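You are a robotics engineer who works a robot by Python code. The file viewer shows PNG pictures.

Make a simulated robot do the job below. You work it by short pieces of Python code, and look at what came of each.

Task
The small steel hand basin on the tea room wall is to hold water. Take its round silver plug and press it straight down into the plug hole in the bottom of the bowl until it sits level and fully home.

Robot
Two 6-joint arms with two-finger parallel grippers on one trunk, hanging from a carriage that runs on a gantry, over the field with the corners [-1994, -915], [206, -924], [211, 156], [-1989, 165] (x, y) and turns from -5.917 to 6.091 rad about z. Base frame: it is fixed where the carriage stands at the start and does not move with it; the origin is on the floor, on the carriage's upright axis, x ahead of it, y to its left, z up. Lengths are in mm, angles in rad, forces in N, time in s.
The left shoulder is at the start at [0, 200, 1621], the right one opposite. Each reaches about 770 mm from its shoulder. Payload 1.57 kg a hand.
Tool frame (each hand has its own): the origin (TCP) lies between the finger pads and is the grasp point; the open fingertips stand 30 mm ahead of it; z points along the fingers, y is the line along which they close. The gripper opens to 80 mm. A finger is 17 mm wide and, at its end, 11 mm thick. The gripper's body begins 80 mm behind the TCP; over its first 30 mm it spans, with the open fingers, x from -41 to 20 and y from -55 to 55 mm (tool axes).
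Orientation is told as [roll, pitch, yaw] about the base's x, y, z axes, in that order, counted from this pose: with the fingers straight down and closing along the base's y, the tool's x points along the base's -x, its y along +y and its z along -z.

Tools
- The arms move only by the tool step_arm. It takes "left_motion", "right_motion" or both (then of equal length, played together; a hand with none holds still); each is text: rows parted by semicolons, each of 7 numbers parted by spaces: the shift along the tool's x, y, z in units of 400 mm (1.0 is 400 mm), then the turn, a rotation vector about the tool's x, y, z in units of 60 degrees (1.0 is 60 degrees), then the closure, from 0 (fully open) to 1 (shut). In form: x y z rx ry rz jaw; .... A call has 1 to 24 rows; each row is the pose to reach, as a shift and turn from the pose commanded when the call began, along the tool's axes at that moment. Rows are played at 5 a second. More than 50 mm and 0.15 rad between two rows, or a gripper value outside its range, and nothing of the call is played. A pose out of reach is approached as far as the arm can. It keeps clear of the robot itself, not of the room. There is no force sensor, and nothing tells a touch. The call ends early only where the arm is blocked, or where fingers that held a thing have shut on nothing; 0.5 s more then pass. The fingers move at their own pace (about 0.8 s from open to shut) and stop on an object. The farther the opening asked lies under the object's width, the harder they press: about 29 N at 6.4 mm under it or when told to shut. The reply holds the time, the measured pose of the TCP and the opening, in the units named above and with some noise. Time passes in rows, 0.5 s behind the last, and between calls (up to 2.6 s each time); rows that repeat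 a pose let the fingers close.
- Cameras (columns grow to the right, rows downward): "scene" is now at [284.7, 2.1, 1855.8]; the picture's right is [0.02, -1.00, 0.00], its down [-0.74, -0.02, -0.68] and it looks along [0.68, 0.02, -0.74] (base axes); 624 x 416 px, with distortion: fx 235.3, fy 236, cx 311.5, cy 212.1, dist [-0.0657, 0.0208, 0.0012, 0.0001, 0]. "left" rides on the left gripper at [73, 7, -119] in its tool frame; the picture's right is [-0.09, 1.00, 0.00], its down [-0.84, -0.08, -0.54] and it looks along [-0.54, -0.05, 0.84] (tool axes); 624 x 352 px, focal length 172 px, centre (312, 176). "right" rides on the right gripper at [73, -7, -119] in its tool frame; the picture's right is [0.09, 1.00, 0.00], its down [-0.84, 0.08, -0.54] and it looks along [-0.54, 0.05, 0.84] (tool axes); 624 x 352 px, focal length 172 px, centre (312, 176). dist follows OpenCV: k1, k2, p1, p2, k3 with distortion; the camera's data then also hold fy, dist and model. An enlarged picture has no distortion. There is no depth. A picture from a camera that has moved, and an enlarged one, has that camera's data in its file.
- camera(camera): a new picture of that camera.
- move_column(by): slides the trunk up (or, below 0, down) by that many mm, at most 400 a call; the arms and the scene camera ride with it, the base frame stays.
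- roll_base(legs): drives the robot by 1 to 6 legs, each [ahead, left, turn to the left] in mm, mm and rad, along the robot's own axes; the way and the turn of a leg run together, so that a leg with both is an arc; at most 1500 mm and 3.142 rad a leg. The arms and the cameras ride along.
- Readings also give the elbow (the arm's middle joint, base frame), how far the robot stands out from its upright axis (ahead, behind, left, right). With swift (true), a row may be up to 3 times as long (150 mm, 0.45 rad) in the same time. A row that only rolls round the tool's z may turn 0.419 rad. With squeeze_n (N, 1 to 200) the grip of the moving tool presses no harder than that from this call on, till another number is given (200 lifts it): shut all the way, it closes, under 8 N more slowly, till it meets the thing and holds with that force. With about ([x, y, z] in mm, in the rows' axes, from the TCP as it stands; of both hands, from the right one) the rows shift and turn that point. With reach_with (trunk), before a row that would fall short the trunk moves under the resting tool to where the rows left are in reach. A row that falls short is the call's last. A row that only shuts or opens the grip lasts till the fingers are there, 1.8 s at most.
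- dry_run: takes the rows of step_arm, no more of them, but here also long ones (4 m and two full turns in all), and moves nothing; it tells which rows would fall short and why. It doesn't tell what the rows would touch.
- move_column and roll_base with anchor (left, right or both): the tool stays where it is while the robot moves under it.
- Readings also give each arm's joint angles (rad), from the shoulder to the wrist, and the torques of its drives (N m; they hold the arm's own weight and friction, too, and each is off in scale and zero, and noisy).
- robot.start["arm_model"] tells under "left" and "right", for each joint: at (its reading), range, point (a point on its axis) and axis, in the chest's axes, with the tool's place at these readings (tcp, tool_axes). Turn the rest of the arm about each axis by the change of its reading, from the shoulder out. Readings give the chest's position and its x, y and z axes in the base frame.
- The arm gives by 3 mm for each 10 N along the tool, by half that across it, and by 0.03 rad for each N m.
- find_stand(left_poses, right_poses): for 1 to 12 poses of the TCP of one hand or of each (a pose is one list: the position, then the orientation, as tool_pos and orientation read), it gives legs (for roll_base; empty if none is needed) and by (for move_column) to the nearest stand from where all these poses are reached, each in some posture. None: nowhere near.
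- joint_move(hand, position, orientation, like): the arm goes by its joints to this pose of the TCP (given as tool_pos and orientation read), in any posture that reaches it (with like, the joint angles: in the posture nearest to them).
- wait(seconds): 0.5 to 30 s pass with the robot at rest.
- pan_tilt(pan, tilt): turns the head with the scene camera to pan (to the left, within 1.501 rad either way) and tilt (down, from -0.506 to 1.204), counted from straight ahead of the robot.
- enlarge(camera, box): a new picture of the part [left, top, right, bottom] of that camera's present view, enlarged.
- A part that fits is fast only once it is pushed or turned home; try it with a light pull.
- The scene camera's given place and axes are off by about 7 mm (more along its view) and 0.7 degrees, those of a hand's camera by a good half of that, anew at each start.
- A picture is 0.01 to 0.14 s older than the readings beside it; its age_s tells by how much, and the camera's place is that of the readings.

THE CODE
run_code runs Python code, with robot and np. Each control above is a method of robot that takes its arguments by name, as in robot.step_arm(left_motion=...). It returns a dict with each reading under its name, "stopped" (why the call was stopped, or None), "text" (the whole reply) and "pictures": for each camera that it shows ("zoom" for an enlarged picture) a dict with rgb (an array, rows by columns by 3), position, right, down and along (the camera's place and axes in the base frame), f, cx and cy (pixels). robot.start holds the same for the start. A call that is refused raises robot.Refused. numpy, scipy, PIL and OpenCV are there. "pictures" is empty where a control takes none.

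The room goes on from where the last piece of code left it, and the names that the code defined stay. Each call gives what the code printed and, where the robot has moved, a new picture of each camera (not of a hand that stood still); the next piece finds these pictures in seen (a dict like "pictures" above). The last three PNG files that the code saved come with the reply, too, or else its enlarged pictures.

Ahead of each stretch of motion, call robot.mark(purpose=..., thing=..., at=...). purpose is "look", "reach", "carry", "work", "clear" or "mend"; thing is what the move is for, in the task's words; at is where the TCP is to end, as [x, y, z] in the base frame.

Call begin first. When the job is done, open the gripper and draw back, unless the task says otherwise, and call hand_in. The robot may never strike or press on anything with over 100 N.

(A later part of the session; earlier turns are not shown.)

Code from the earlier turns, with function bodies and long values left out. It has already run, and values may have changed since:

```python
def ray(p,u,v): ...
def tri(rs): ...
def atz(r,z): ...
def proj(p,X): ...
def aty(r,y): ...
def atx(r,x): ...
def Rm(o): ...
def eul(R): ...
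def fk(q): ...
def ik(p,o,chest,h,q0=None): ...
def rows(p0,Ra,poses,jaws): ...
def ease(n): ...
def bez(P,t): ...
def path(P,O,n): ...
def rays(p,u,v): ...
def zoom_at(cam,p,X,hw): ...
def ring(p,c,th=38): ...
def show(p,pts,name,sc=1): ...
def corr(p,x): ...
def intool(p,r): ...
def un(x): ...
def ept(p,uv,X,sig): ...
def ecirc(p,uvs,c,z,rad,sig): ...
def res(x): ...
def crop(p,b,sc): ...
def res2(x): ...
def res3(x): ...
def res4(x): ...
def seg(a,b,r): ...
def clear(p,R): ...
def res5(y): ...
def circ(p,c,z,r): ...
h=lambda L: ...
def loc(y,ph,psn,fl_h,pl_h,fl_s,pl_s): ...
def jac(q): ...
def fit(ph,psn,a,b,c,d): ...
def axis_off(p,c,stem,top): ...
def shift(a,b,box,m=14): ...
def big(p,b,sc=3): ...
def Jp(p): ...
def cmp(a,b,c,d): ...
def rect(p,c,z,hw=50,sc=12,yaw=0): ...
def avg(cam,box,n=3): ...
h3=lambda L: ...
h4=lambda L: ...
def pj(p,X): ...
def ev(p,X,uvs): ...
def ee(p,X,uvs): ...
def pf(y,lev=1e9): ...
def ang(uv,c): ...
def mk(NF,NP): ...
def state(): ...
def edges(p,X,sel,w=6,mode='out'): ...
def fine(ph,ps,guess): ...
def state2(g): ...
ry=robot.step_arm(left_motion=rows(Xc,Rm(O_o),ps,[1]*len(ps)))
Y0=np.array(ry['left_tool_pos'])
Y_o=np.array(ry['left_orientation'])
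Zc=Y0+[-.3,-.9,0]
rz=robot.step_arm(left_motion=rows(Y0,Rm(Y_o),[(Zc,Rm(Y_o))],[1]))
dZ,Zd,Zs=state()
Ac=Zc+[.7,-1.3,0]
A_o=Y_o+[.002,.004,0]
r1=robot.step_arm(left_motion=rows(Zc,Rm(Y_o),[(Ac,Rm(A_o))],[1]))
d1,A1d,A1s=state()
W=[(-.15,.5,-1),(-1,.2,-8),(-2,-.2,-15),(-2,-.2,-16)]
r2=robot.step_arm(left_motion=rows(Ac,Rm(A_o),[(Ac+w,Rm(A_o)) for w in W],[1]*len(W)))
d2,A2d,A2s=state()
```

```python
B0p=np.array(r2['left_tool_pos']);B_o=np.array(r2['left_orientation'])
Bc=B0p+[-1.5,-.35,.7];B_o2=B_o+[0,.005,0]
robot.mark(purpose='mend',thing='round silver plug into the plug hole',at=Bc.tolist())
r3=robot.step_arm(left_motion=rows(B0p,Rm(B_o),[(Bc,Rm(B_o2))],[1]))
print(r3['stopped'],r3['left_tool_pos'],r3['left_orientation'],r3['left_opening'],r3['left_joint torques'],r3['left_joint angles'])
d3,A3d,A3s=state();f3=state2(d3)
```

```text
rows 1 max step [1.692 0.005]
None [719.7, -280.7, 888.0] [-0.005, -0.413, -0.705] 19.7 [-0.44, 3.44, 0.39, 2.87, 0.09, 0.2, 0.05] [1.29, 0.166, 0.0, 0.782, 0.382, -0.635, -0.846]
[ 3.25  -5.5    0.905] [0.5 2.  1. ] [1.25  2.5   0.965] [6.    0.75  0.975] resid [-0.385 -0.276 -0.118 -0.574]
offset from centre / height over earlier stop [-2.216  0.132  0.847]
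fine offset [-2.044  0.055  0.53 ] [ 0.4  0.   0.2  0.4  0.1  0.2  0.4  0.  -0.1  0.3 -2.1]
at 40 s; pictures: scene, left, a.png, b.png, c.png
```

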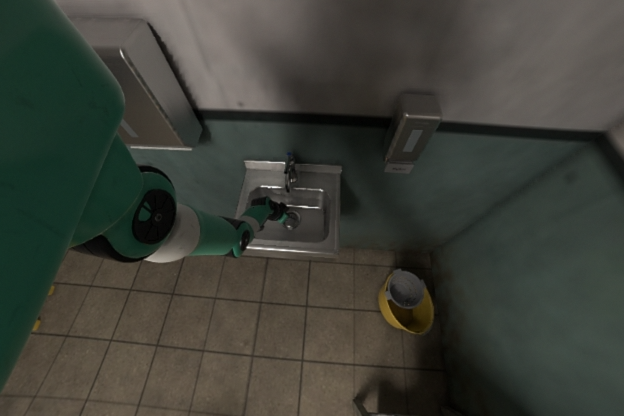

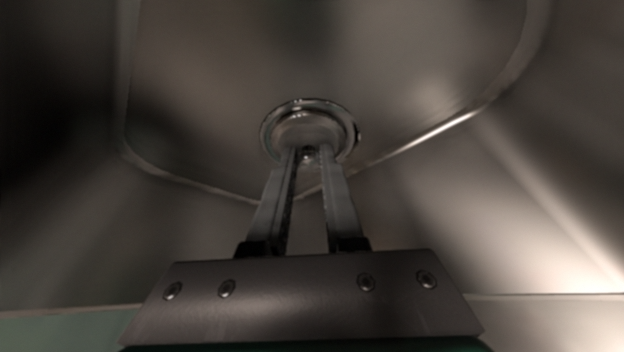

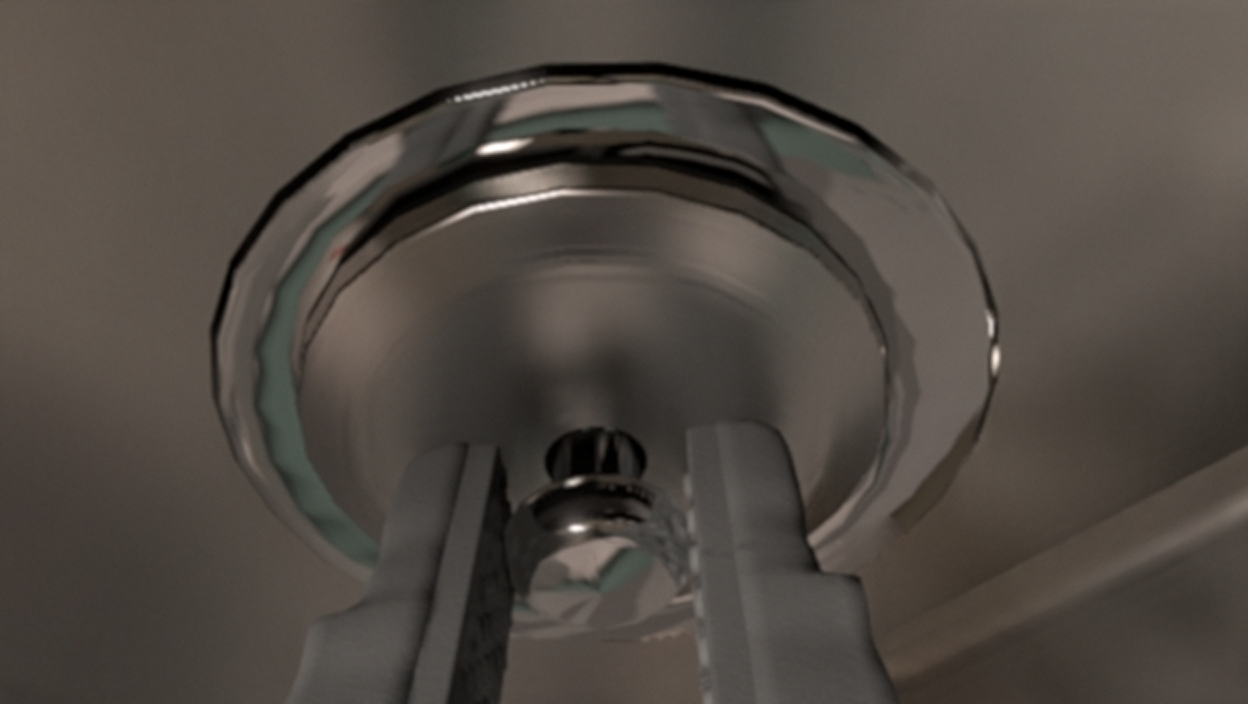

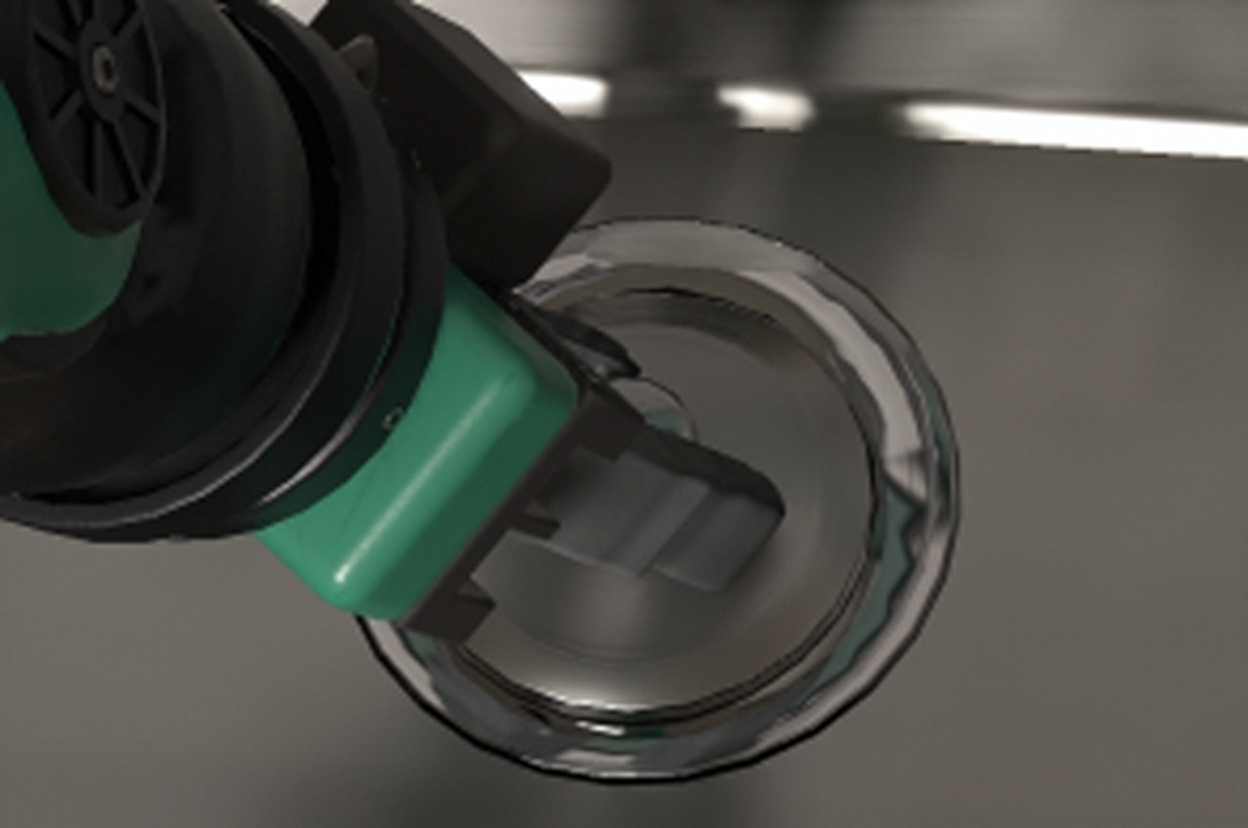

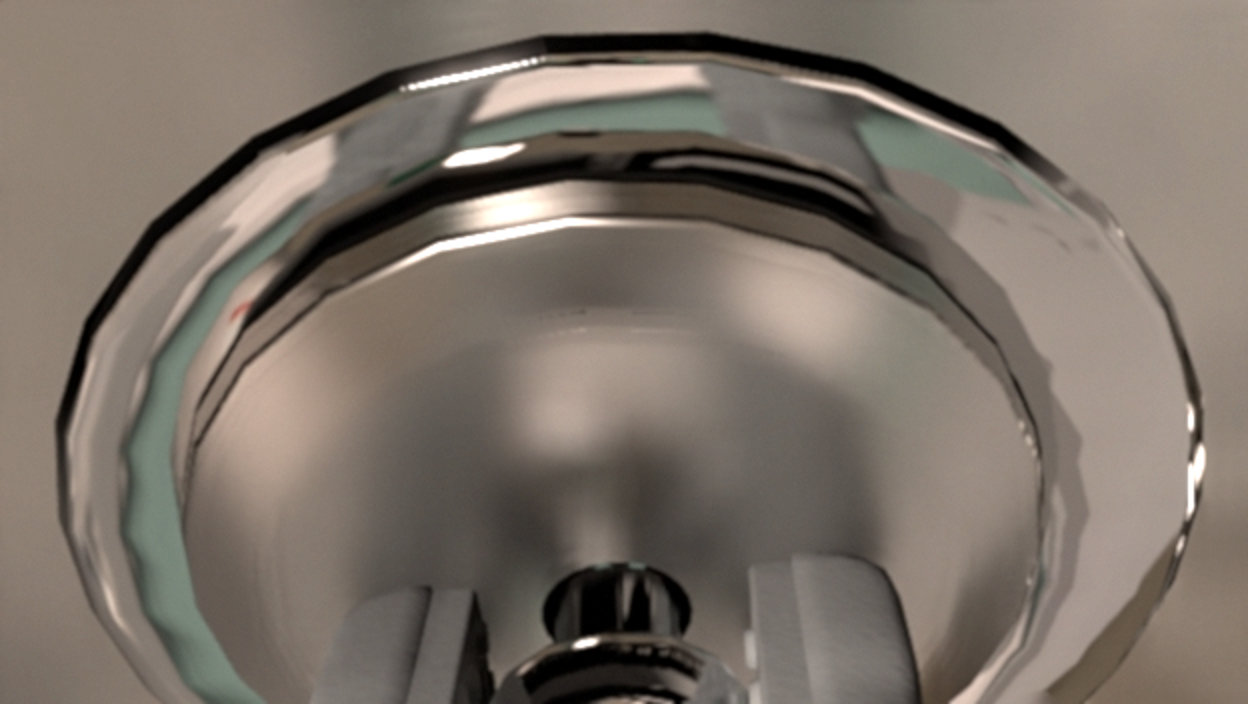

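```python
C2=Bc+[.9,-.2,-4.5];C_o2=B_o2+[0,.002,0]
robot.mark(purpose='work',thing='round silver plug into the plug hole',at=[720.8,-281,887])
W=[(1.5,-.05,-.6),(1.3,-.1,-2.2),(.9,-.2,-4.5)]
r4=robot.step_arm(left_motion=rows(Bc,Rm(B_o2),[(Bc+w,Rm(C_o2)) for w in W],[1]*3))
print(r4['stopped'],r4['left_tool_pos'],r4['left_orientation'],r4['left_opening'],r4['left_joint torques'],r4['left_joint angles'])
d4,A4d,A4s=state();f4=state2(d4)
```

```text
rows 3 max step [2.337 0.002]
None [718.7, -279.8, 888.7] [-0.004, -0.415, -0.705] 19.7 [0.83, 3.44, 0.32, 2.05, -0.26, 0.95, 0.03] [1.292, 0.173, 0.0, 0.763, 0.391, -0.618, -0.859]
[ 0.   -3.25  0.88] [-0.5   2.    0.99] [-1.5   0.75  0.98] [ 4.25 -1.75  0.97] resid [-0.339 -0.243 -0.104 -0.506]
offset from centre / height over earlier stop [-1.768  0.091  0.146]
fine offset [-1.305 -0.312 -1.012] [ 0.5  0.2  0.3  0.5  0.1 -0.1  0.1 -0.  -0.1  0.2 -2.3]
at 41 s; pictures: scene, a.png, b.png, c.png
```

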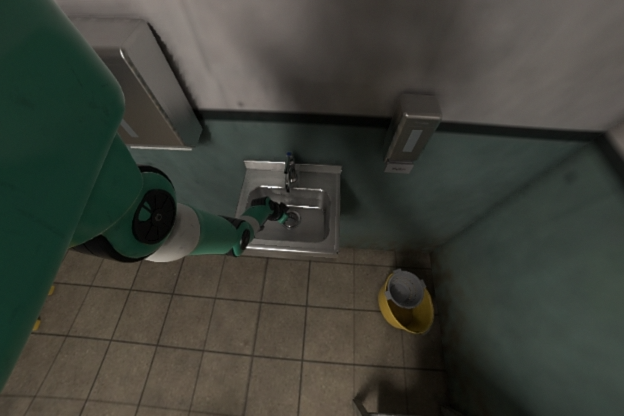

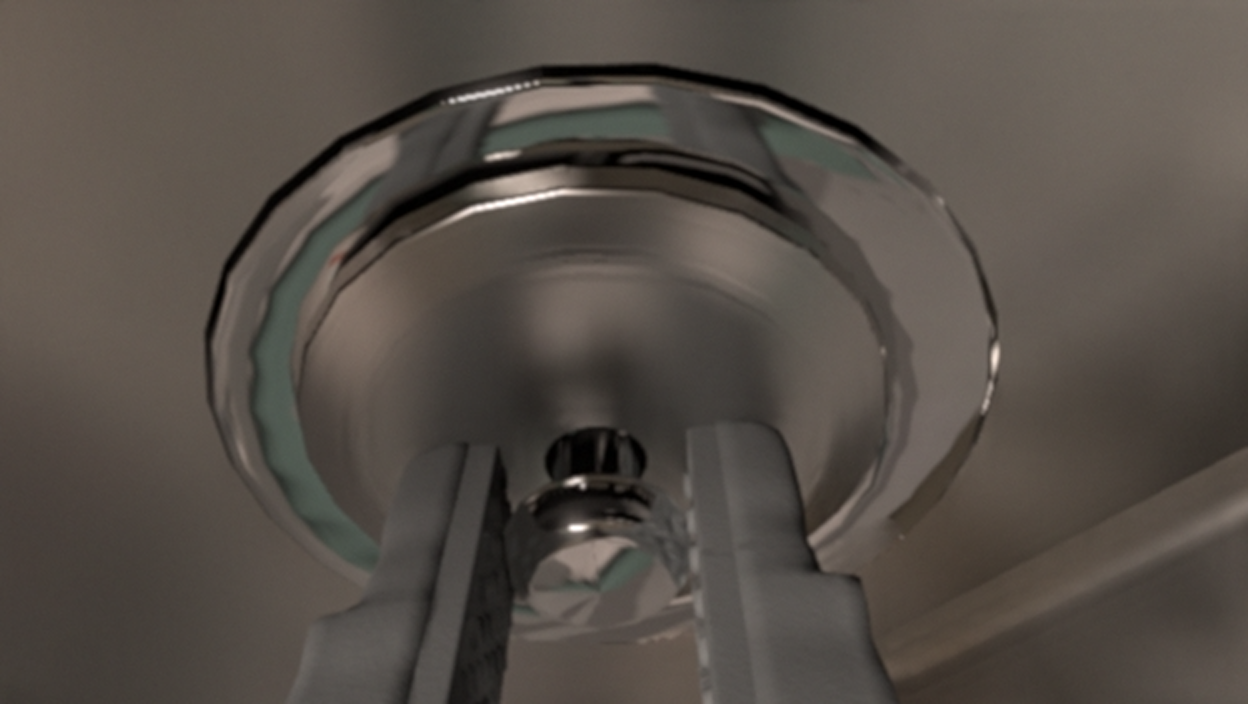

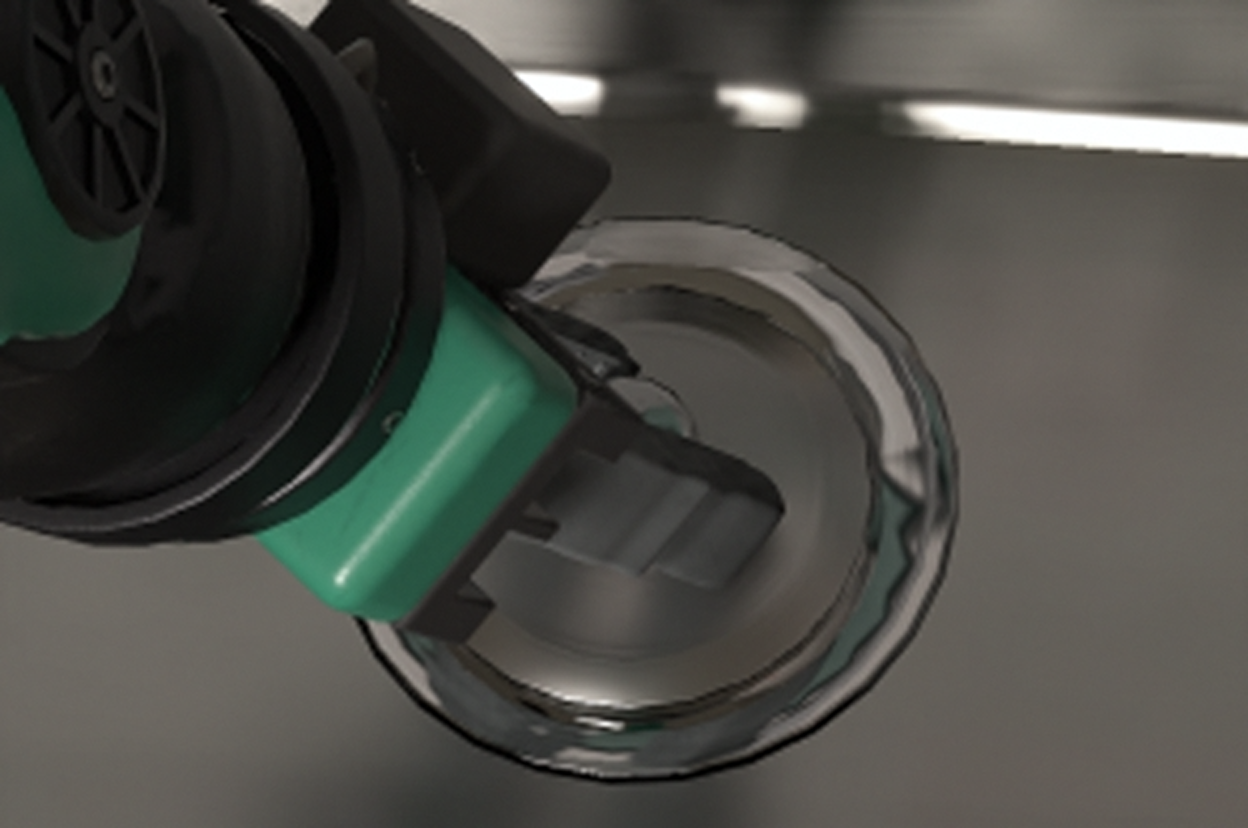

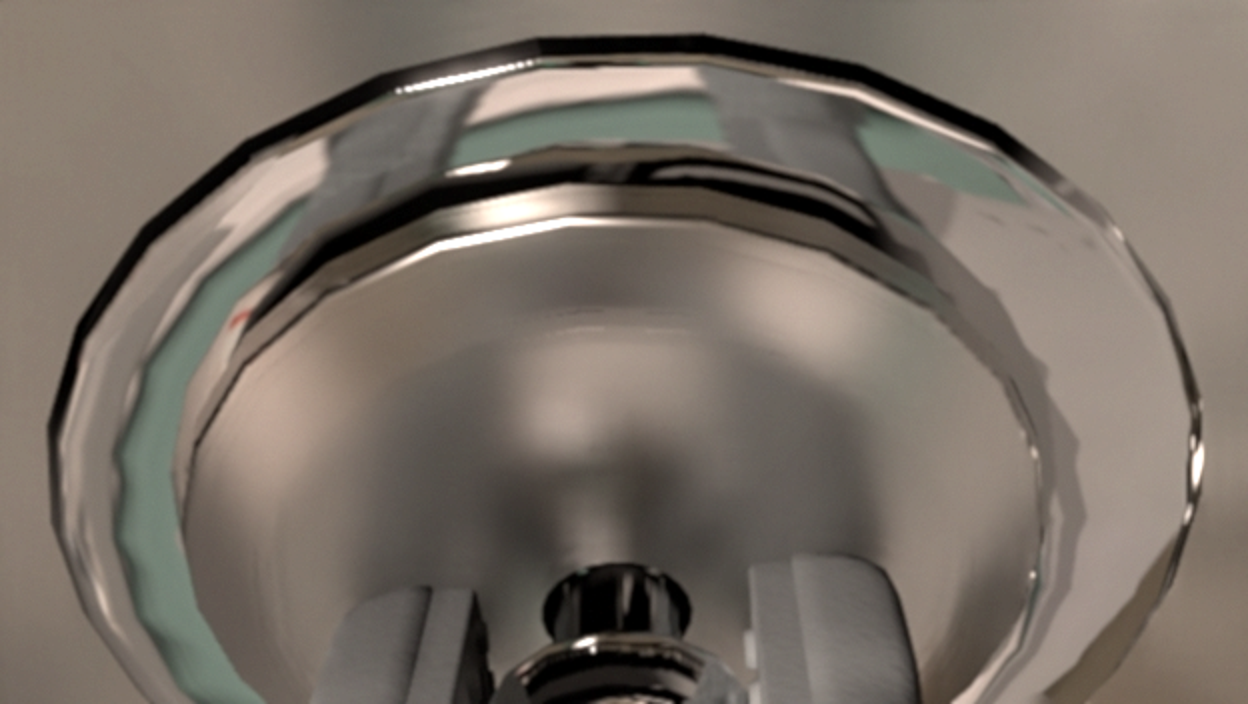

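```python
C3=Bc+[2.3,-.1,-1.9]
robot.mark(purpose='work',thing='round silver plug into the plug hole',at=[720.8,-281,887])
r5=robot.step_arm(left_motion=rows(C2,Rm(C_o2),[(C3,Rm(C_o2))],[1]))
print(r5['stopped'],r5['left_tool_pos'],r5['left_orientation'],r5['left_opening'],r5['left_joint torques'],r5['left_joint angles'])
d5,A5d,A5s=state();f5=state2(d5)
```

```text
rows 1 max step [2.955 0.   ]
None [718.9, -279.8, 888.8] [-0.005, -0.413, -0.705] 19.7 [0.92, 4.85, 0.31, 2.27, -0.25, 1.24, 0.07] [1.292, 0.175, 0.0, 0.766, 0.387, -0.627, -0.855]
[ 0.25 -3.5   0.9 ] [-1.  2.  1.] [-1.75 -0.25  0.98] [ 4.   -3.75  0.97] resid [0.199 0.143 0.061 0.297]
offset from centre / height over earlier stop [-1.775  0.059  0.232]
fine offset [-1.4   -0.007 -0.438] [ 0.4  0.1  0.2  0.4  0.1  0.1  0.3  0.  -0.2  0.3 -1.5]
at 41 s; pictures: scene, a.png, b.png, c.png
```

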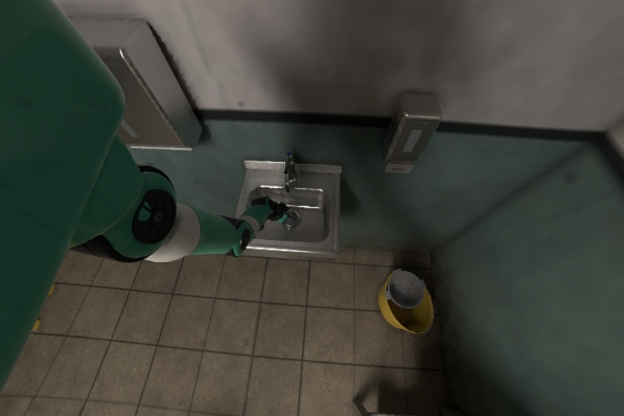

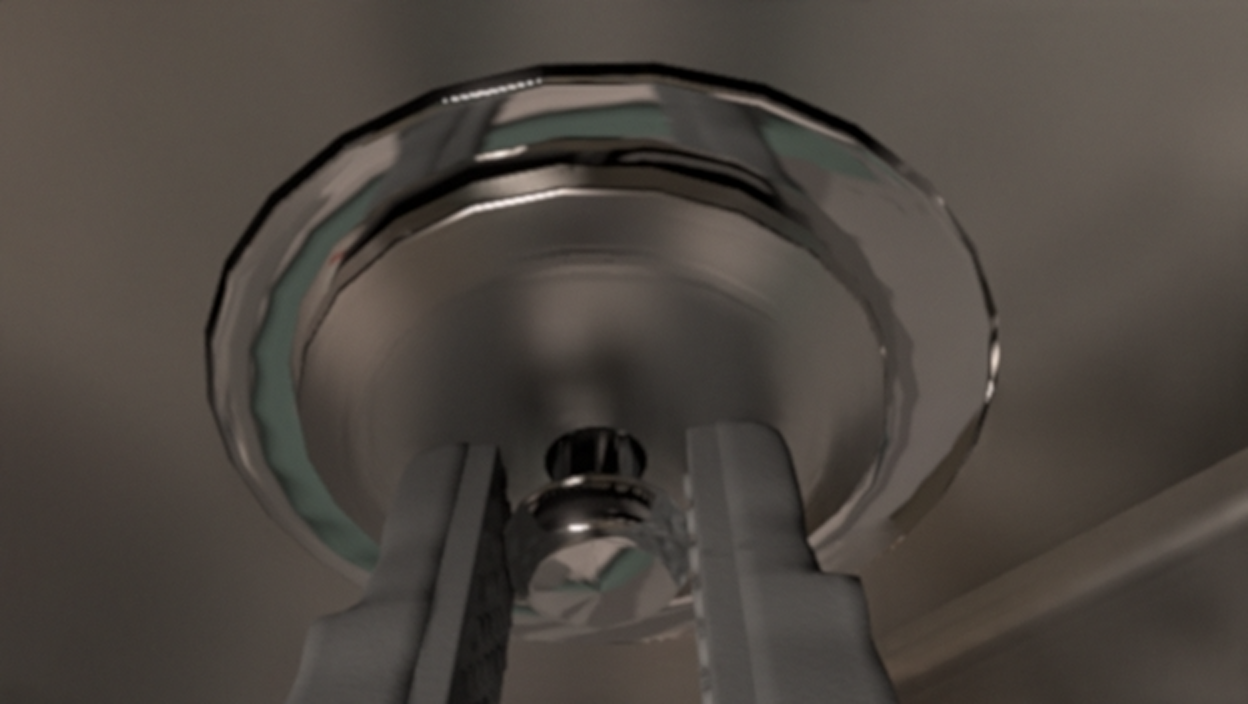

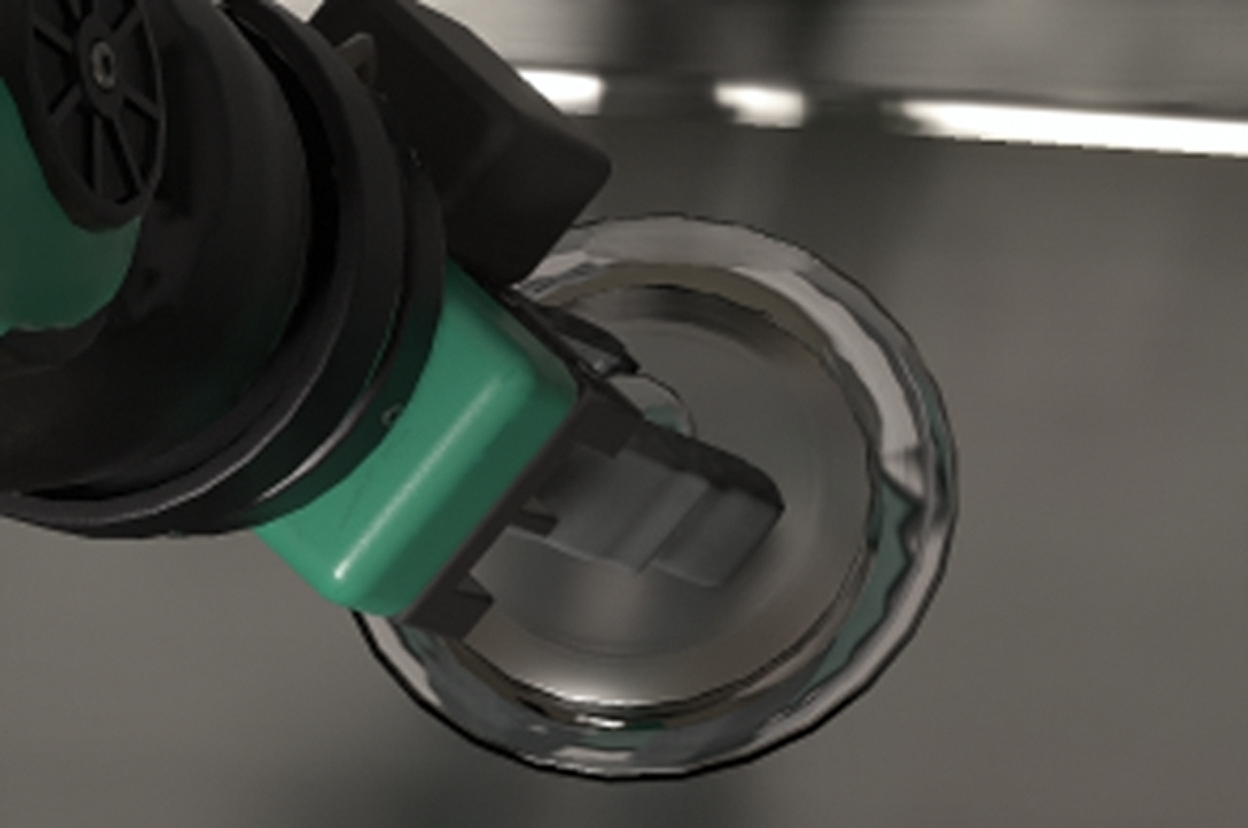

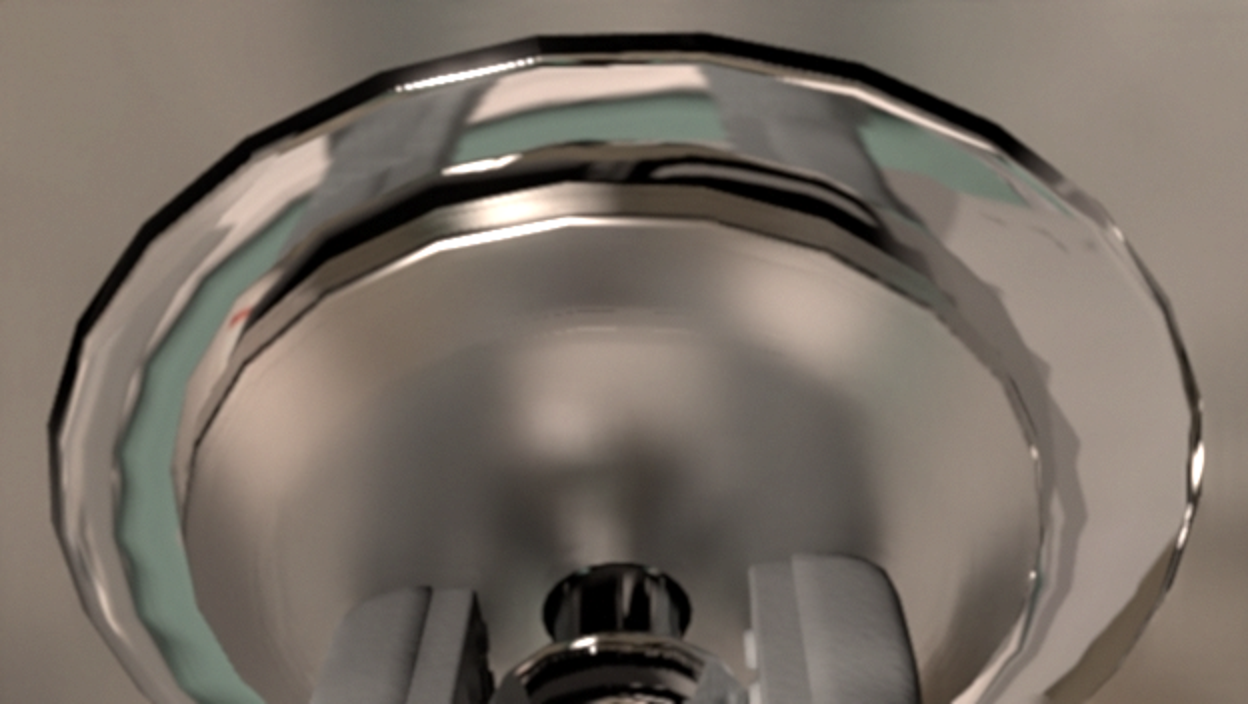

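```python
H2=Bc+[2.5,-.15,-1.0];H_o=C_o2+[.002,.003,0]
W=[(0,0,12),(0,0,28),(0,0,20),(0,0,9),(0,0,3),(0,0,0),(-.3,-.1,-3),(-.7,-.2,-5.8)]
m=rows(C3,Rm(C_o2),[(H2+w,Rm(H_o)) for w in W],[1]*len(W));d=robot.dry_run(left_motion=m)['text'];print(d)
robot.mark(purpose='work',thing='round silver plug into the plug hole',at=[720.8,-281,887])
r6=robot.step_arm(left_motion=m);H3=H2+W[-1]
print(r6['stopped'],r6['left_tool_pos'],r6['left_orientation'],r6['left_opening'],r6['left_joint torques'],r6['left_joint angles'])
d6,A6d,A6s=state();f6=state2(d6)
```

```text
rows 8 max step [16.     0.004]
every row is in reach
stopped in row 8 (left hand): the arm was blocked; the commanded pose is now the measured one [721.9, -282.5, 887.0] [-0.002, -0.407, -0.707] 19.7 [0.01, 4.21, 0.34, 2.37, 0.1, 0.55, -0.03] [1.283, 0.185, 0.0, 0.754, 0.375, -0.625, -0.84]
[-11.25 -22.5    0.83] [-1.    1.5   0.99] [0.75  3.5   0.965] [ 18.   -15.     0.97] resid [-1.349 -0.967 -0.413 -2.011]
offset from centre / height over earlier stop [ 1.145 -1.224  0.162]
fine offset [ 1.352 -1.125 -0.605] [ 0.7  0.2  0.2  0.2 -0.   0.3  0.5  0.3  0.2 -3.   0.4 -0.8]
at 44 s; pictures: scene, a.png, b.png, c.png
```

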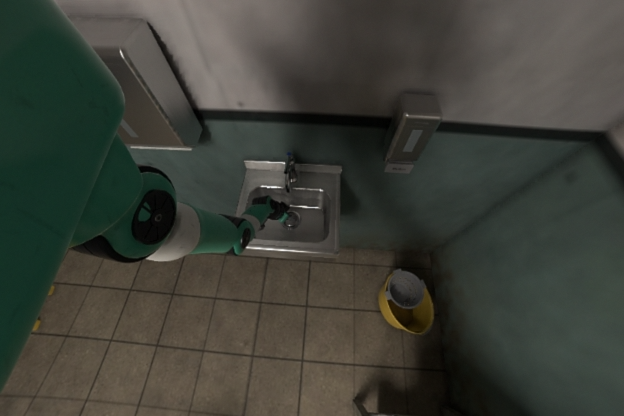

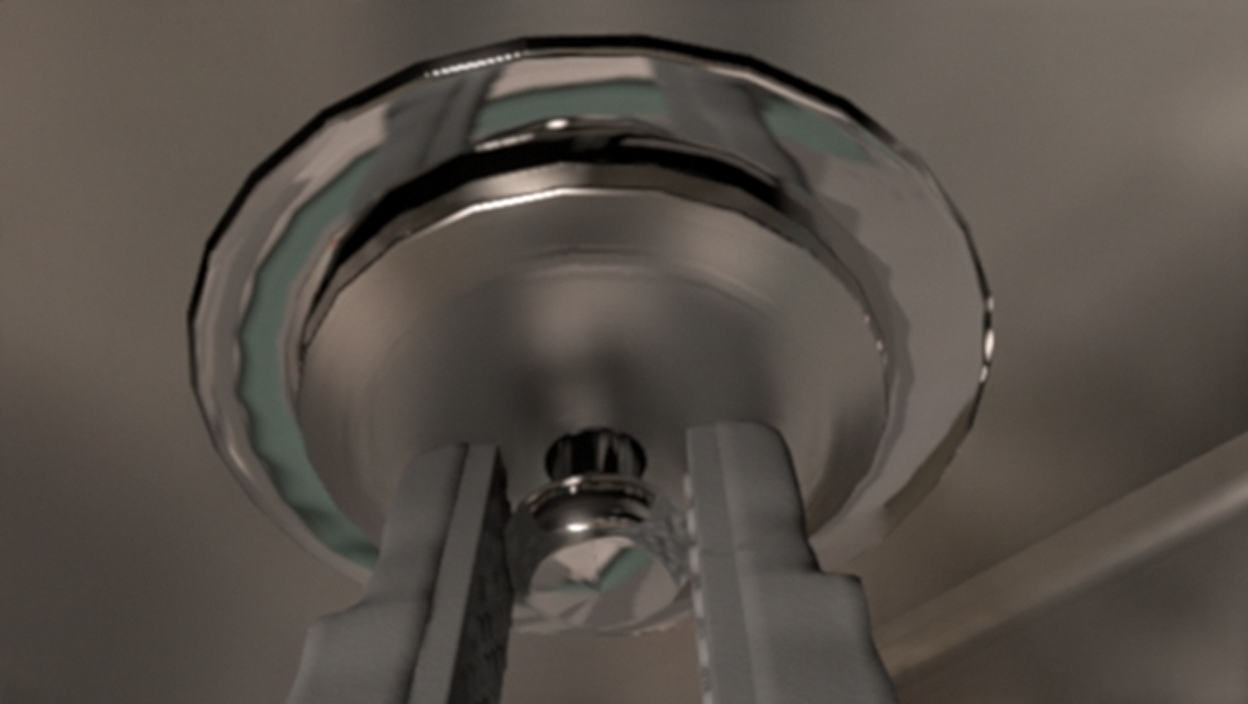

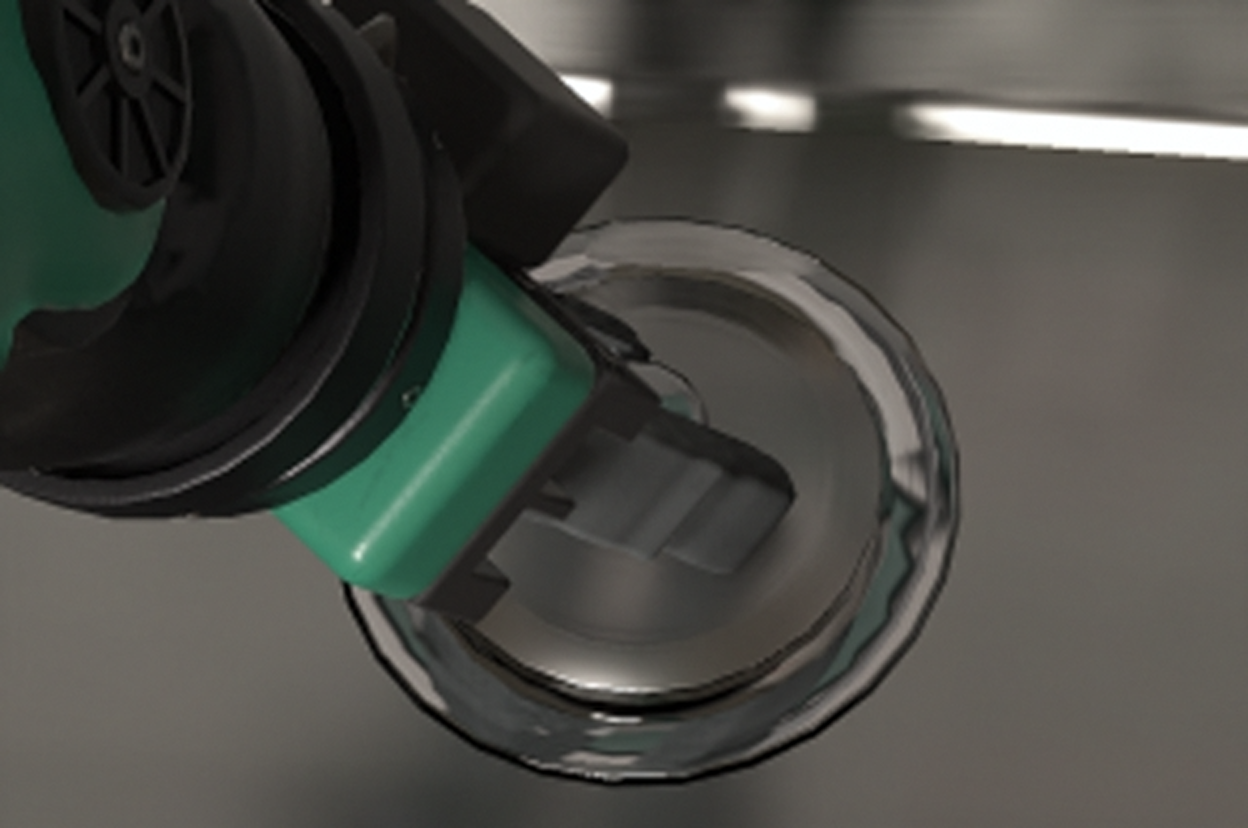

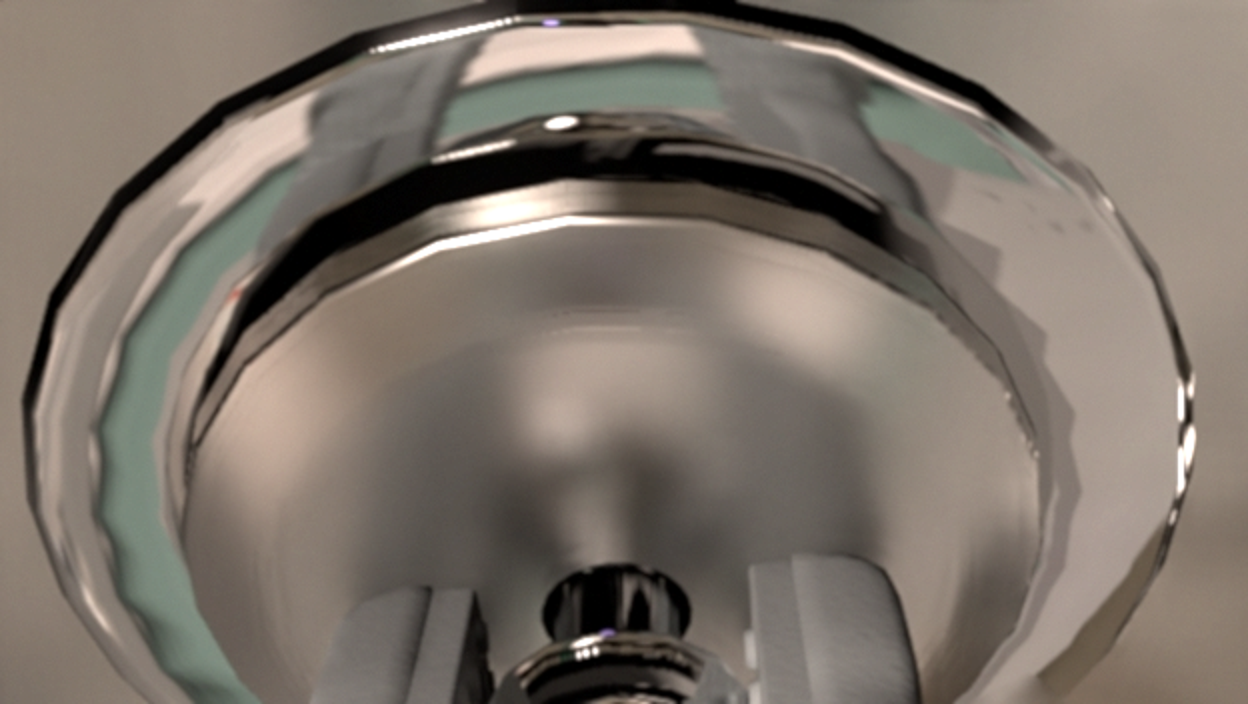

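```python
J0=np.array(r6['left_tool_pos']);J_o=np.array(r6['left_orientation'])
Jc=J0+[-1.0,.95,0]
robot.mark(purpose='work',thing='round silver plug into the plug hole',at=Jc.tolist())
r7=robot.step_arm(left_motion=rows(J0,Rm(J_o),[(Jc,Rm(J_o))],[1]))
print(r7['stopped'],r7['left_tool_pos'],r7['left_orientation'],r7['left_opening'],r7['left_joint torques'],r7['left_joint angles'])
d7,A7d,A7s=state();f7=state2(d7)
```

```text
rows 1 max step [1.379 0.   ]
None [720.5, -281.6, 887.4] [-0.002, -0.407, -0.707] 19.7 [-0.69, 3.5, 0.35, 2.79, 0.09, 0.19, 0.06] [1.286, 0.183, 0.0, 0.752, 0.377, -0.623, -0.843]
[-14.75 -17.5    0.83] [-1.    1.5   0.99] [0.5   4.75  0.975] [ 12.25 -12.5    0.98] resid [-1.373 -0.985 -0.421 -2.047]
offset from centre / height over earlier stop [ 0.947 -0.43   0.051]
fine offset [ 1.148 -0.419 -0.792] [ 0.7  0.3  0.3  0.2 -0.1  0.  -0.  -0.2 -0.1  0.   0.2 -1.9]
at 45 s; pictures: scene, a.png, b.png, c.png
```

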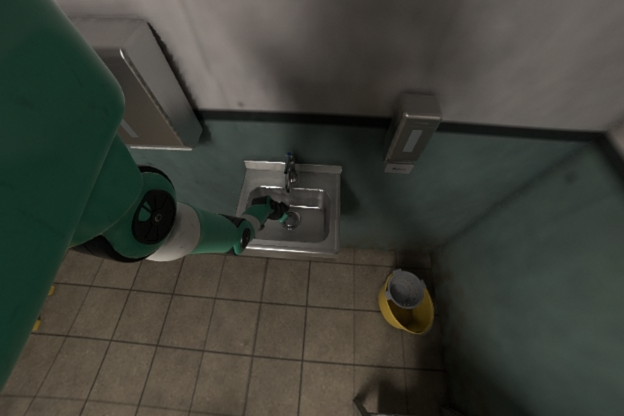

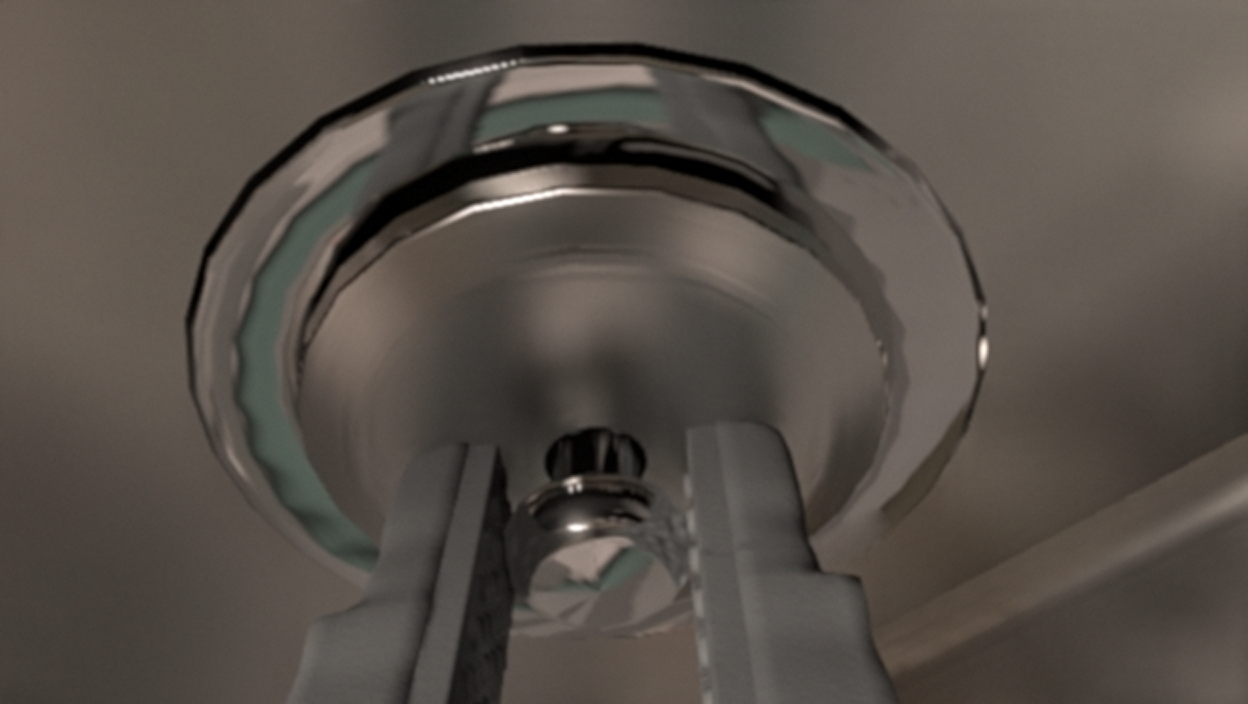

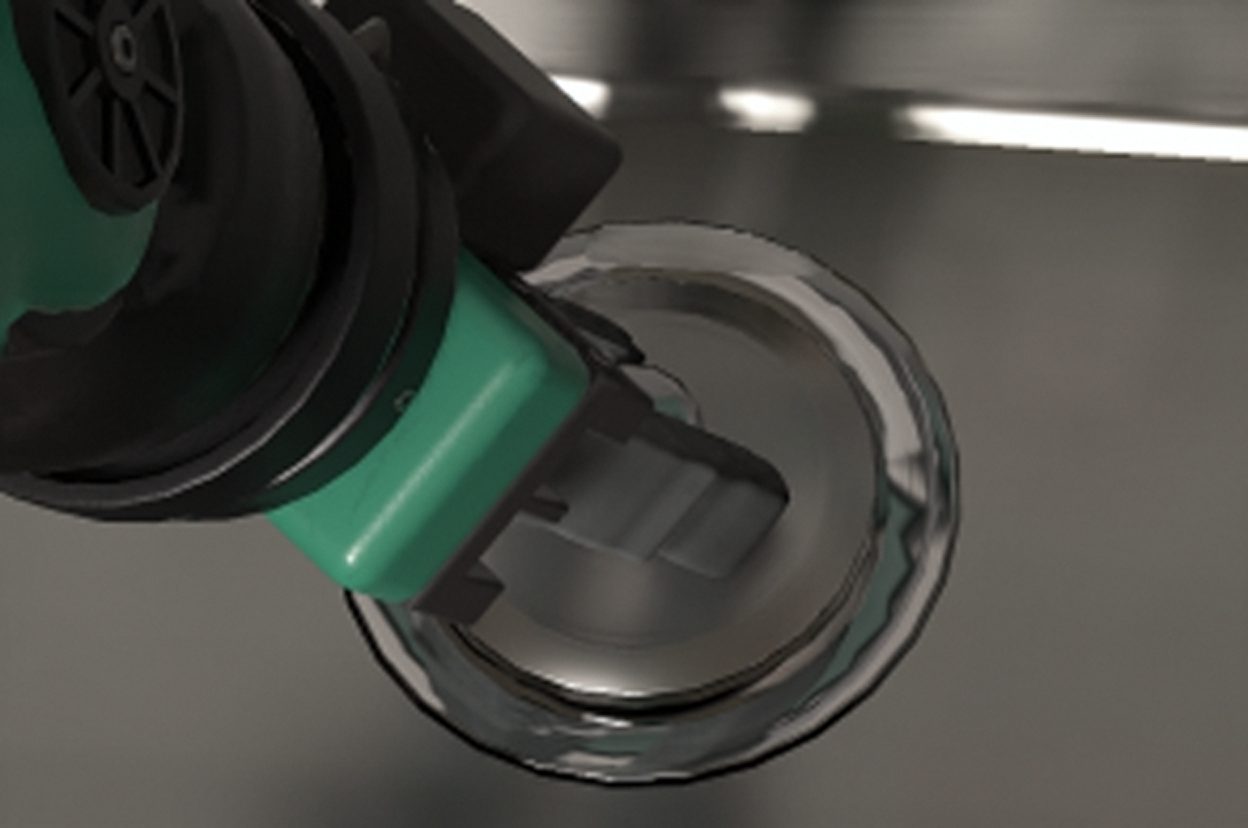

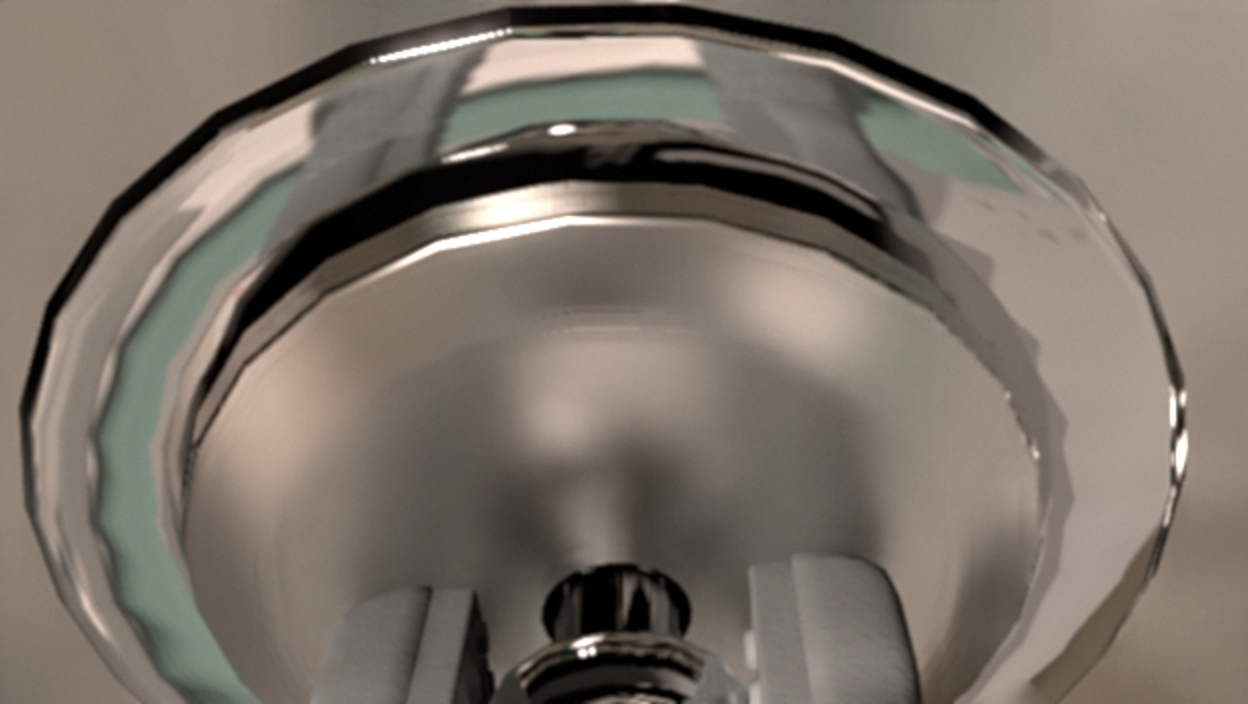

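```python
W=[(-.8,.35,0),(-1.0,.4,-.1),(-1.4,.3,-2.0)]
Lc=Jc+W[-1]
robot.mark(purpose='work',thing='round silver plug into the plug hole',at=(Jc+[-1,.4,0]).tolist())
r8=robot.step_arm(left_motion=rows(Jc,Rm(J_o),[(Jc+w,Rm(J_o)) for w in W],[1]*3))
print(r8['stopped'],r8['left_tool_pos'],r8['left_orientation'],r8['left_opening'],r8['left_joint torques'],r8['left_joint angles'])
d8,A8d,A8s=state();f8=state2(d8)
```

```text
rows 3 max step [1.944 0.   ]
None [719.7, -280.7, 887.5] [-0.001, -0.406, -0.708] 19.7 [-0.57, 2.69, 0.33, 2.21, 0.02, 0.15, 0.07] [1.286, 0.176, 0.0, 0.761, 0.375, -0.625, -0.843]
[-4.75 -9.    0.86] [-1.    1.5   0.99] [-1.5    5.75   0.955] [ 7.    -2.     0.975] resid [-0.608 -0.436 -0.186 -0.907]
offset from centre / height over earlier stop [-0.826 -0.193  0.127]
fine offset [-0.595 -0.172 -0.483] [ 0.4  0.   0.   0.2  0.   0.3  0.2  0.1 -0.1  0.3 -1.2]
at 45 s; pictures: scene, a.png, b.png, c.png
```

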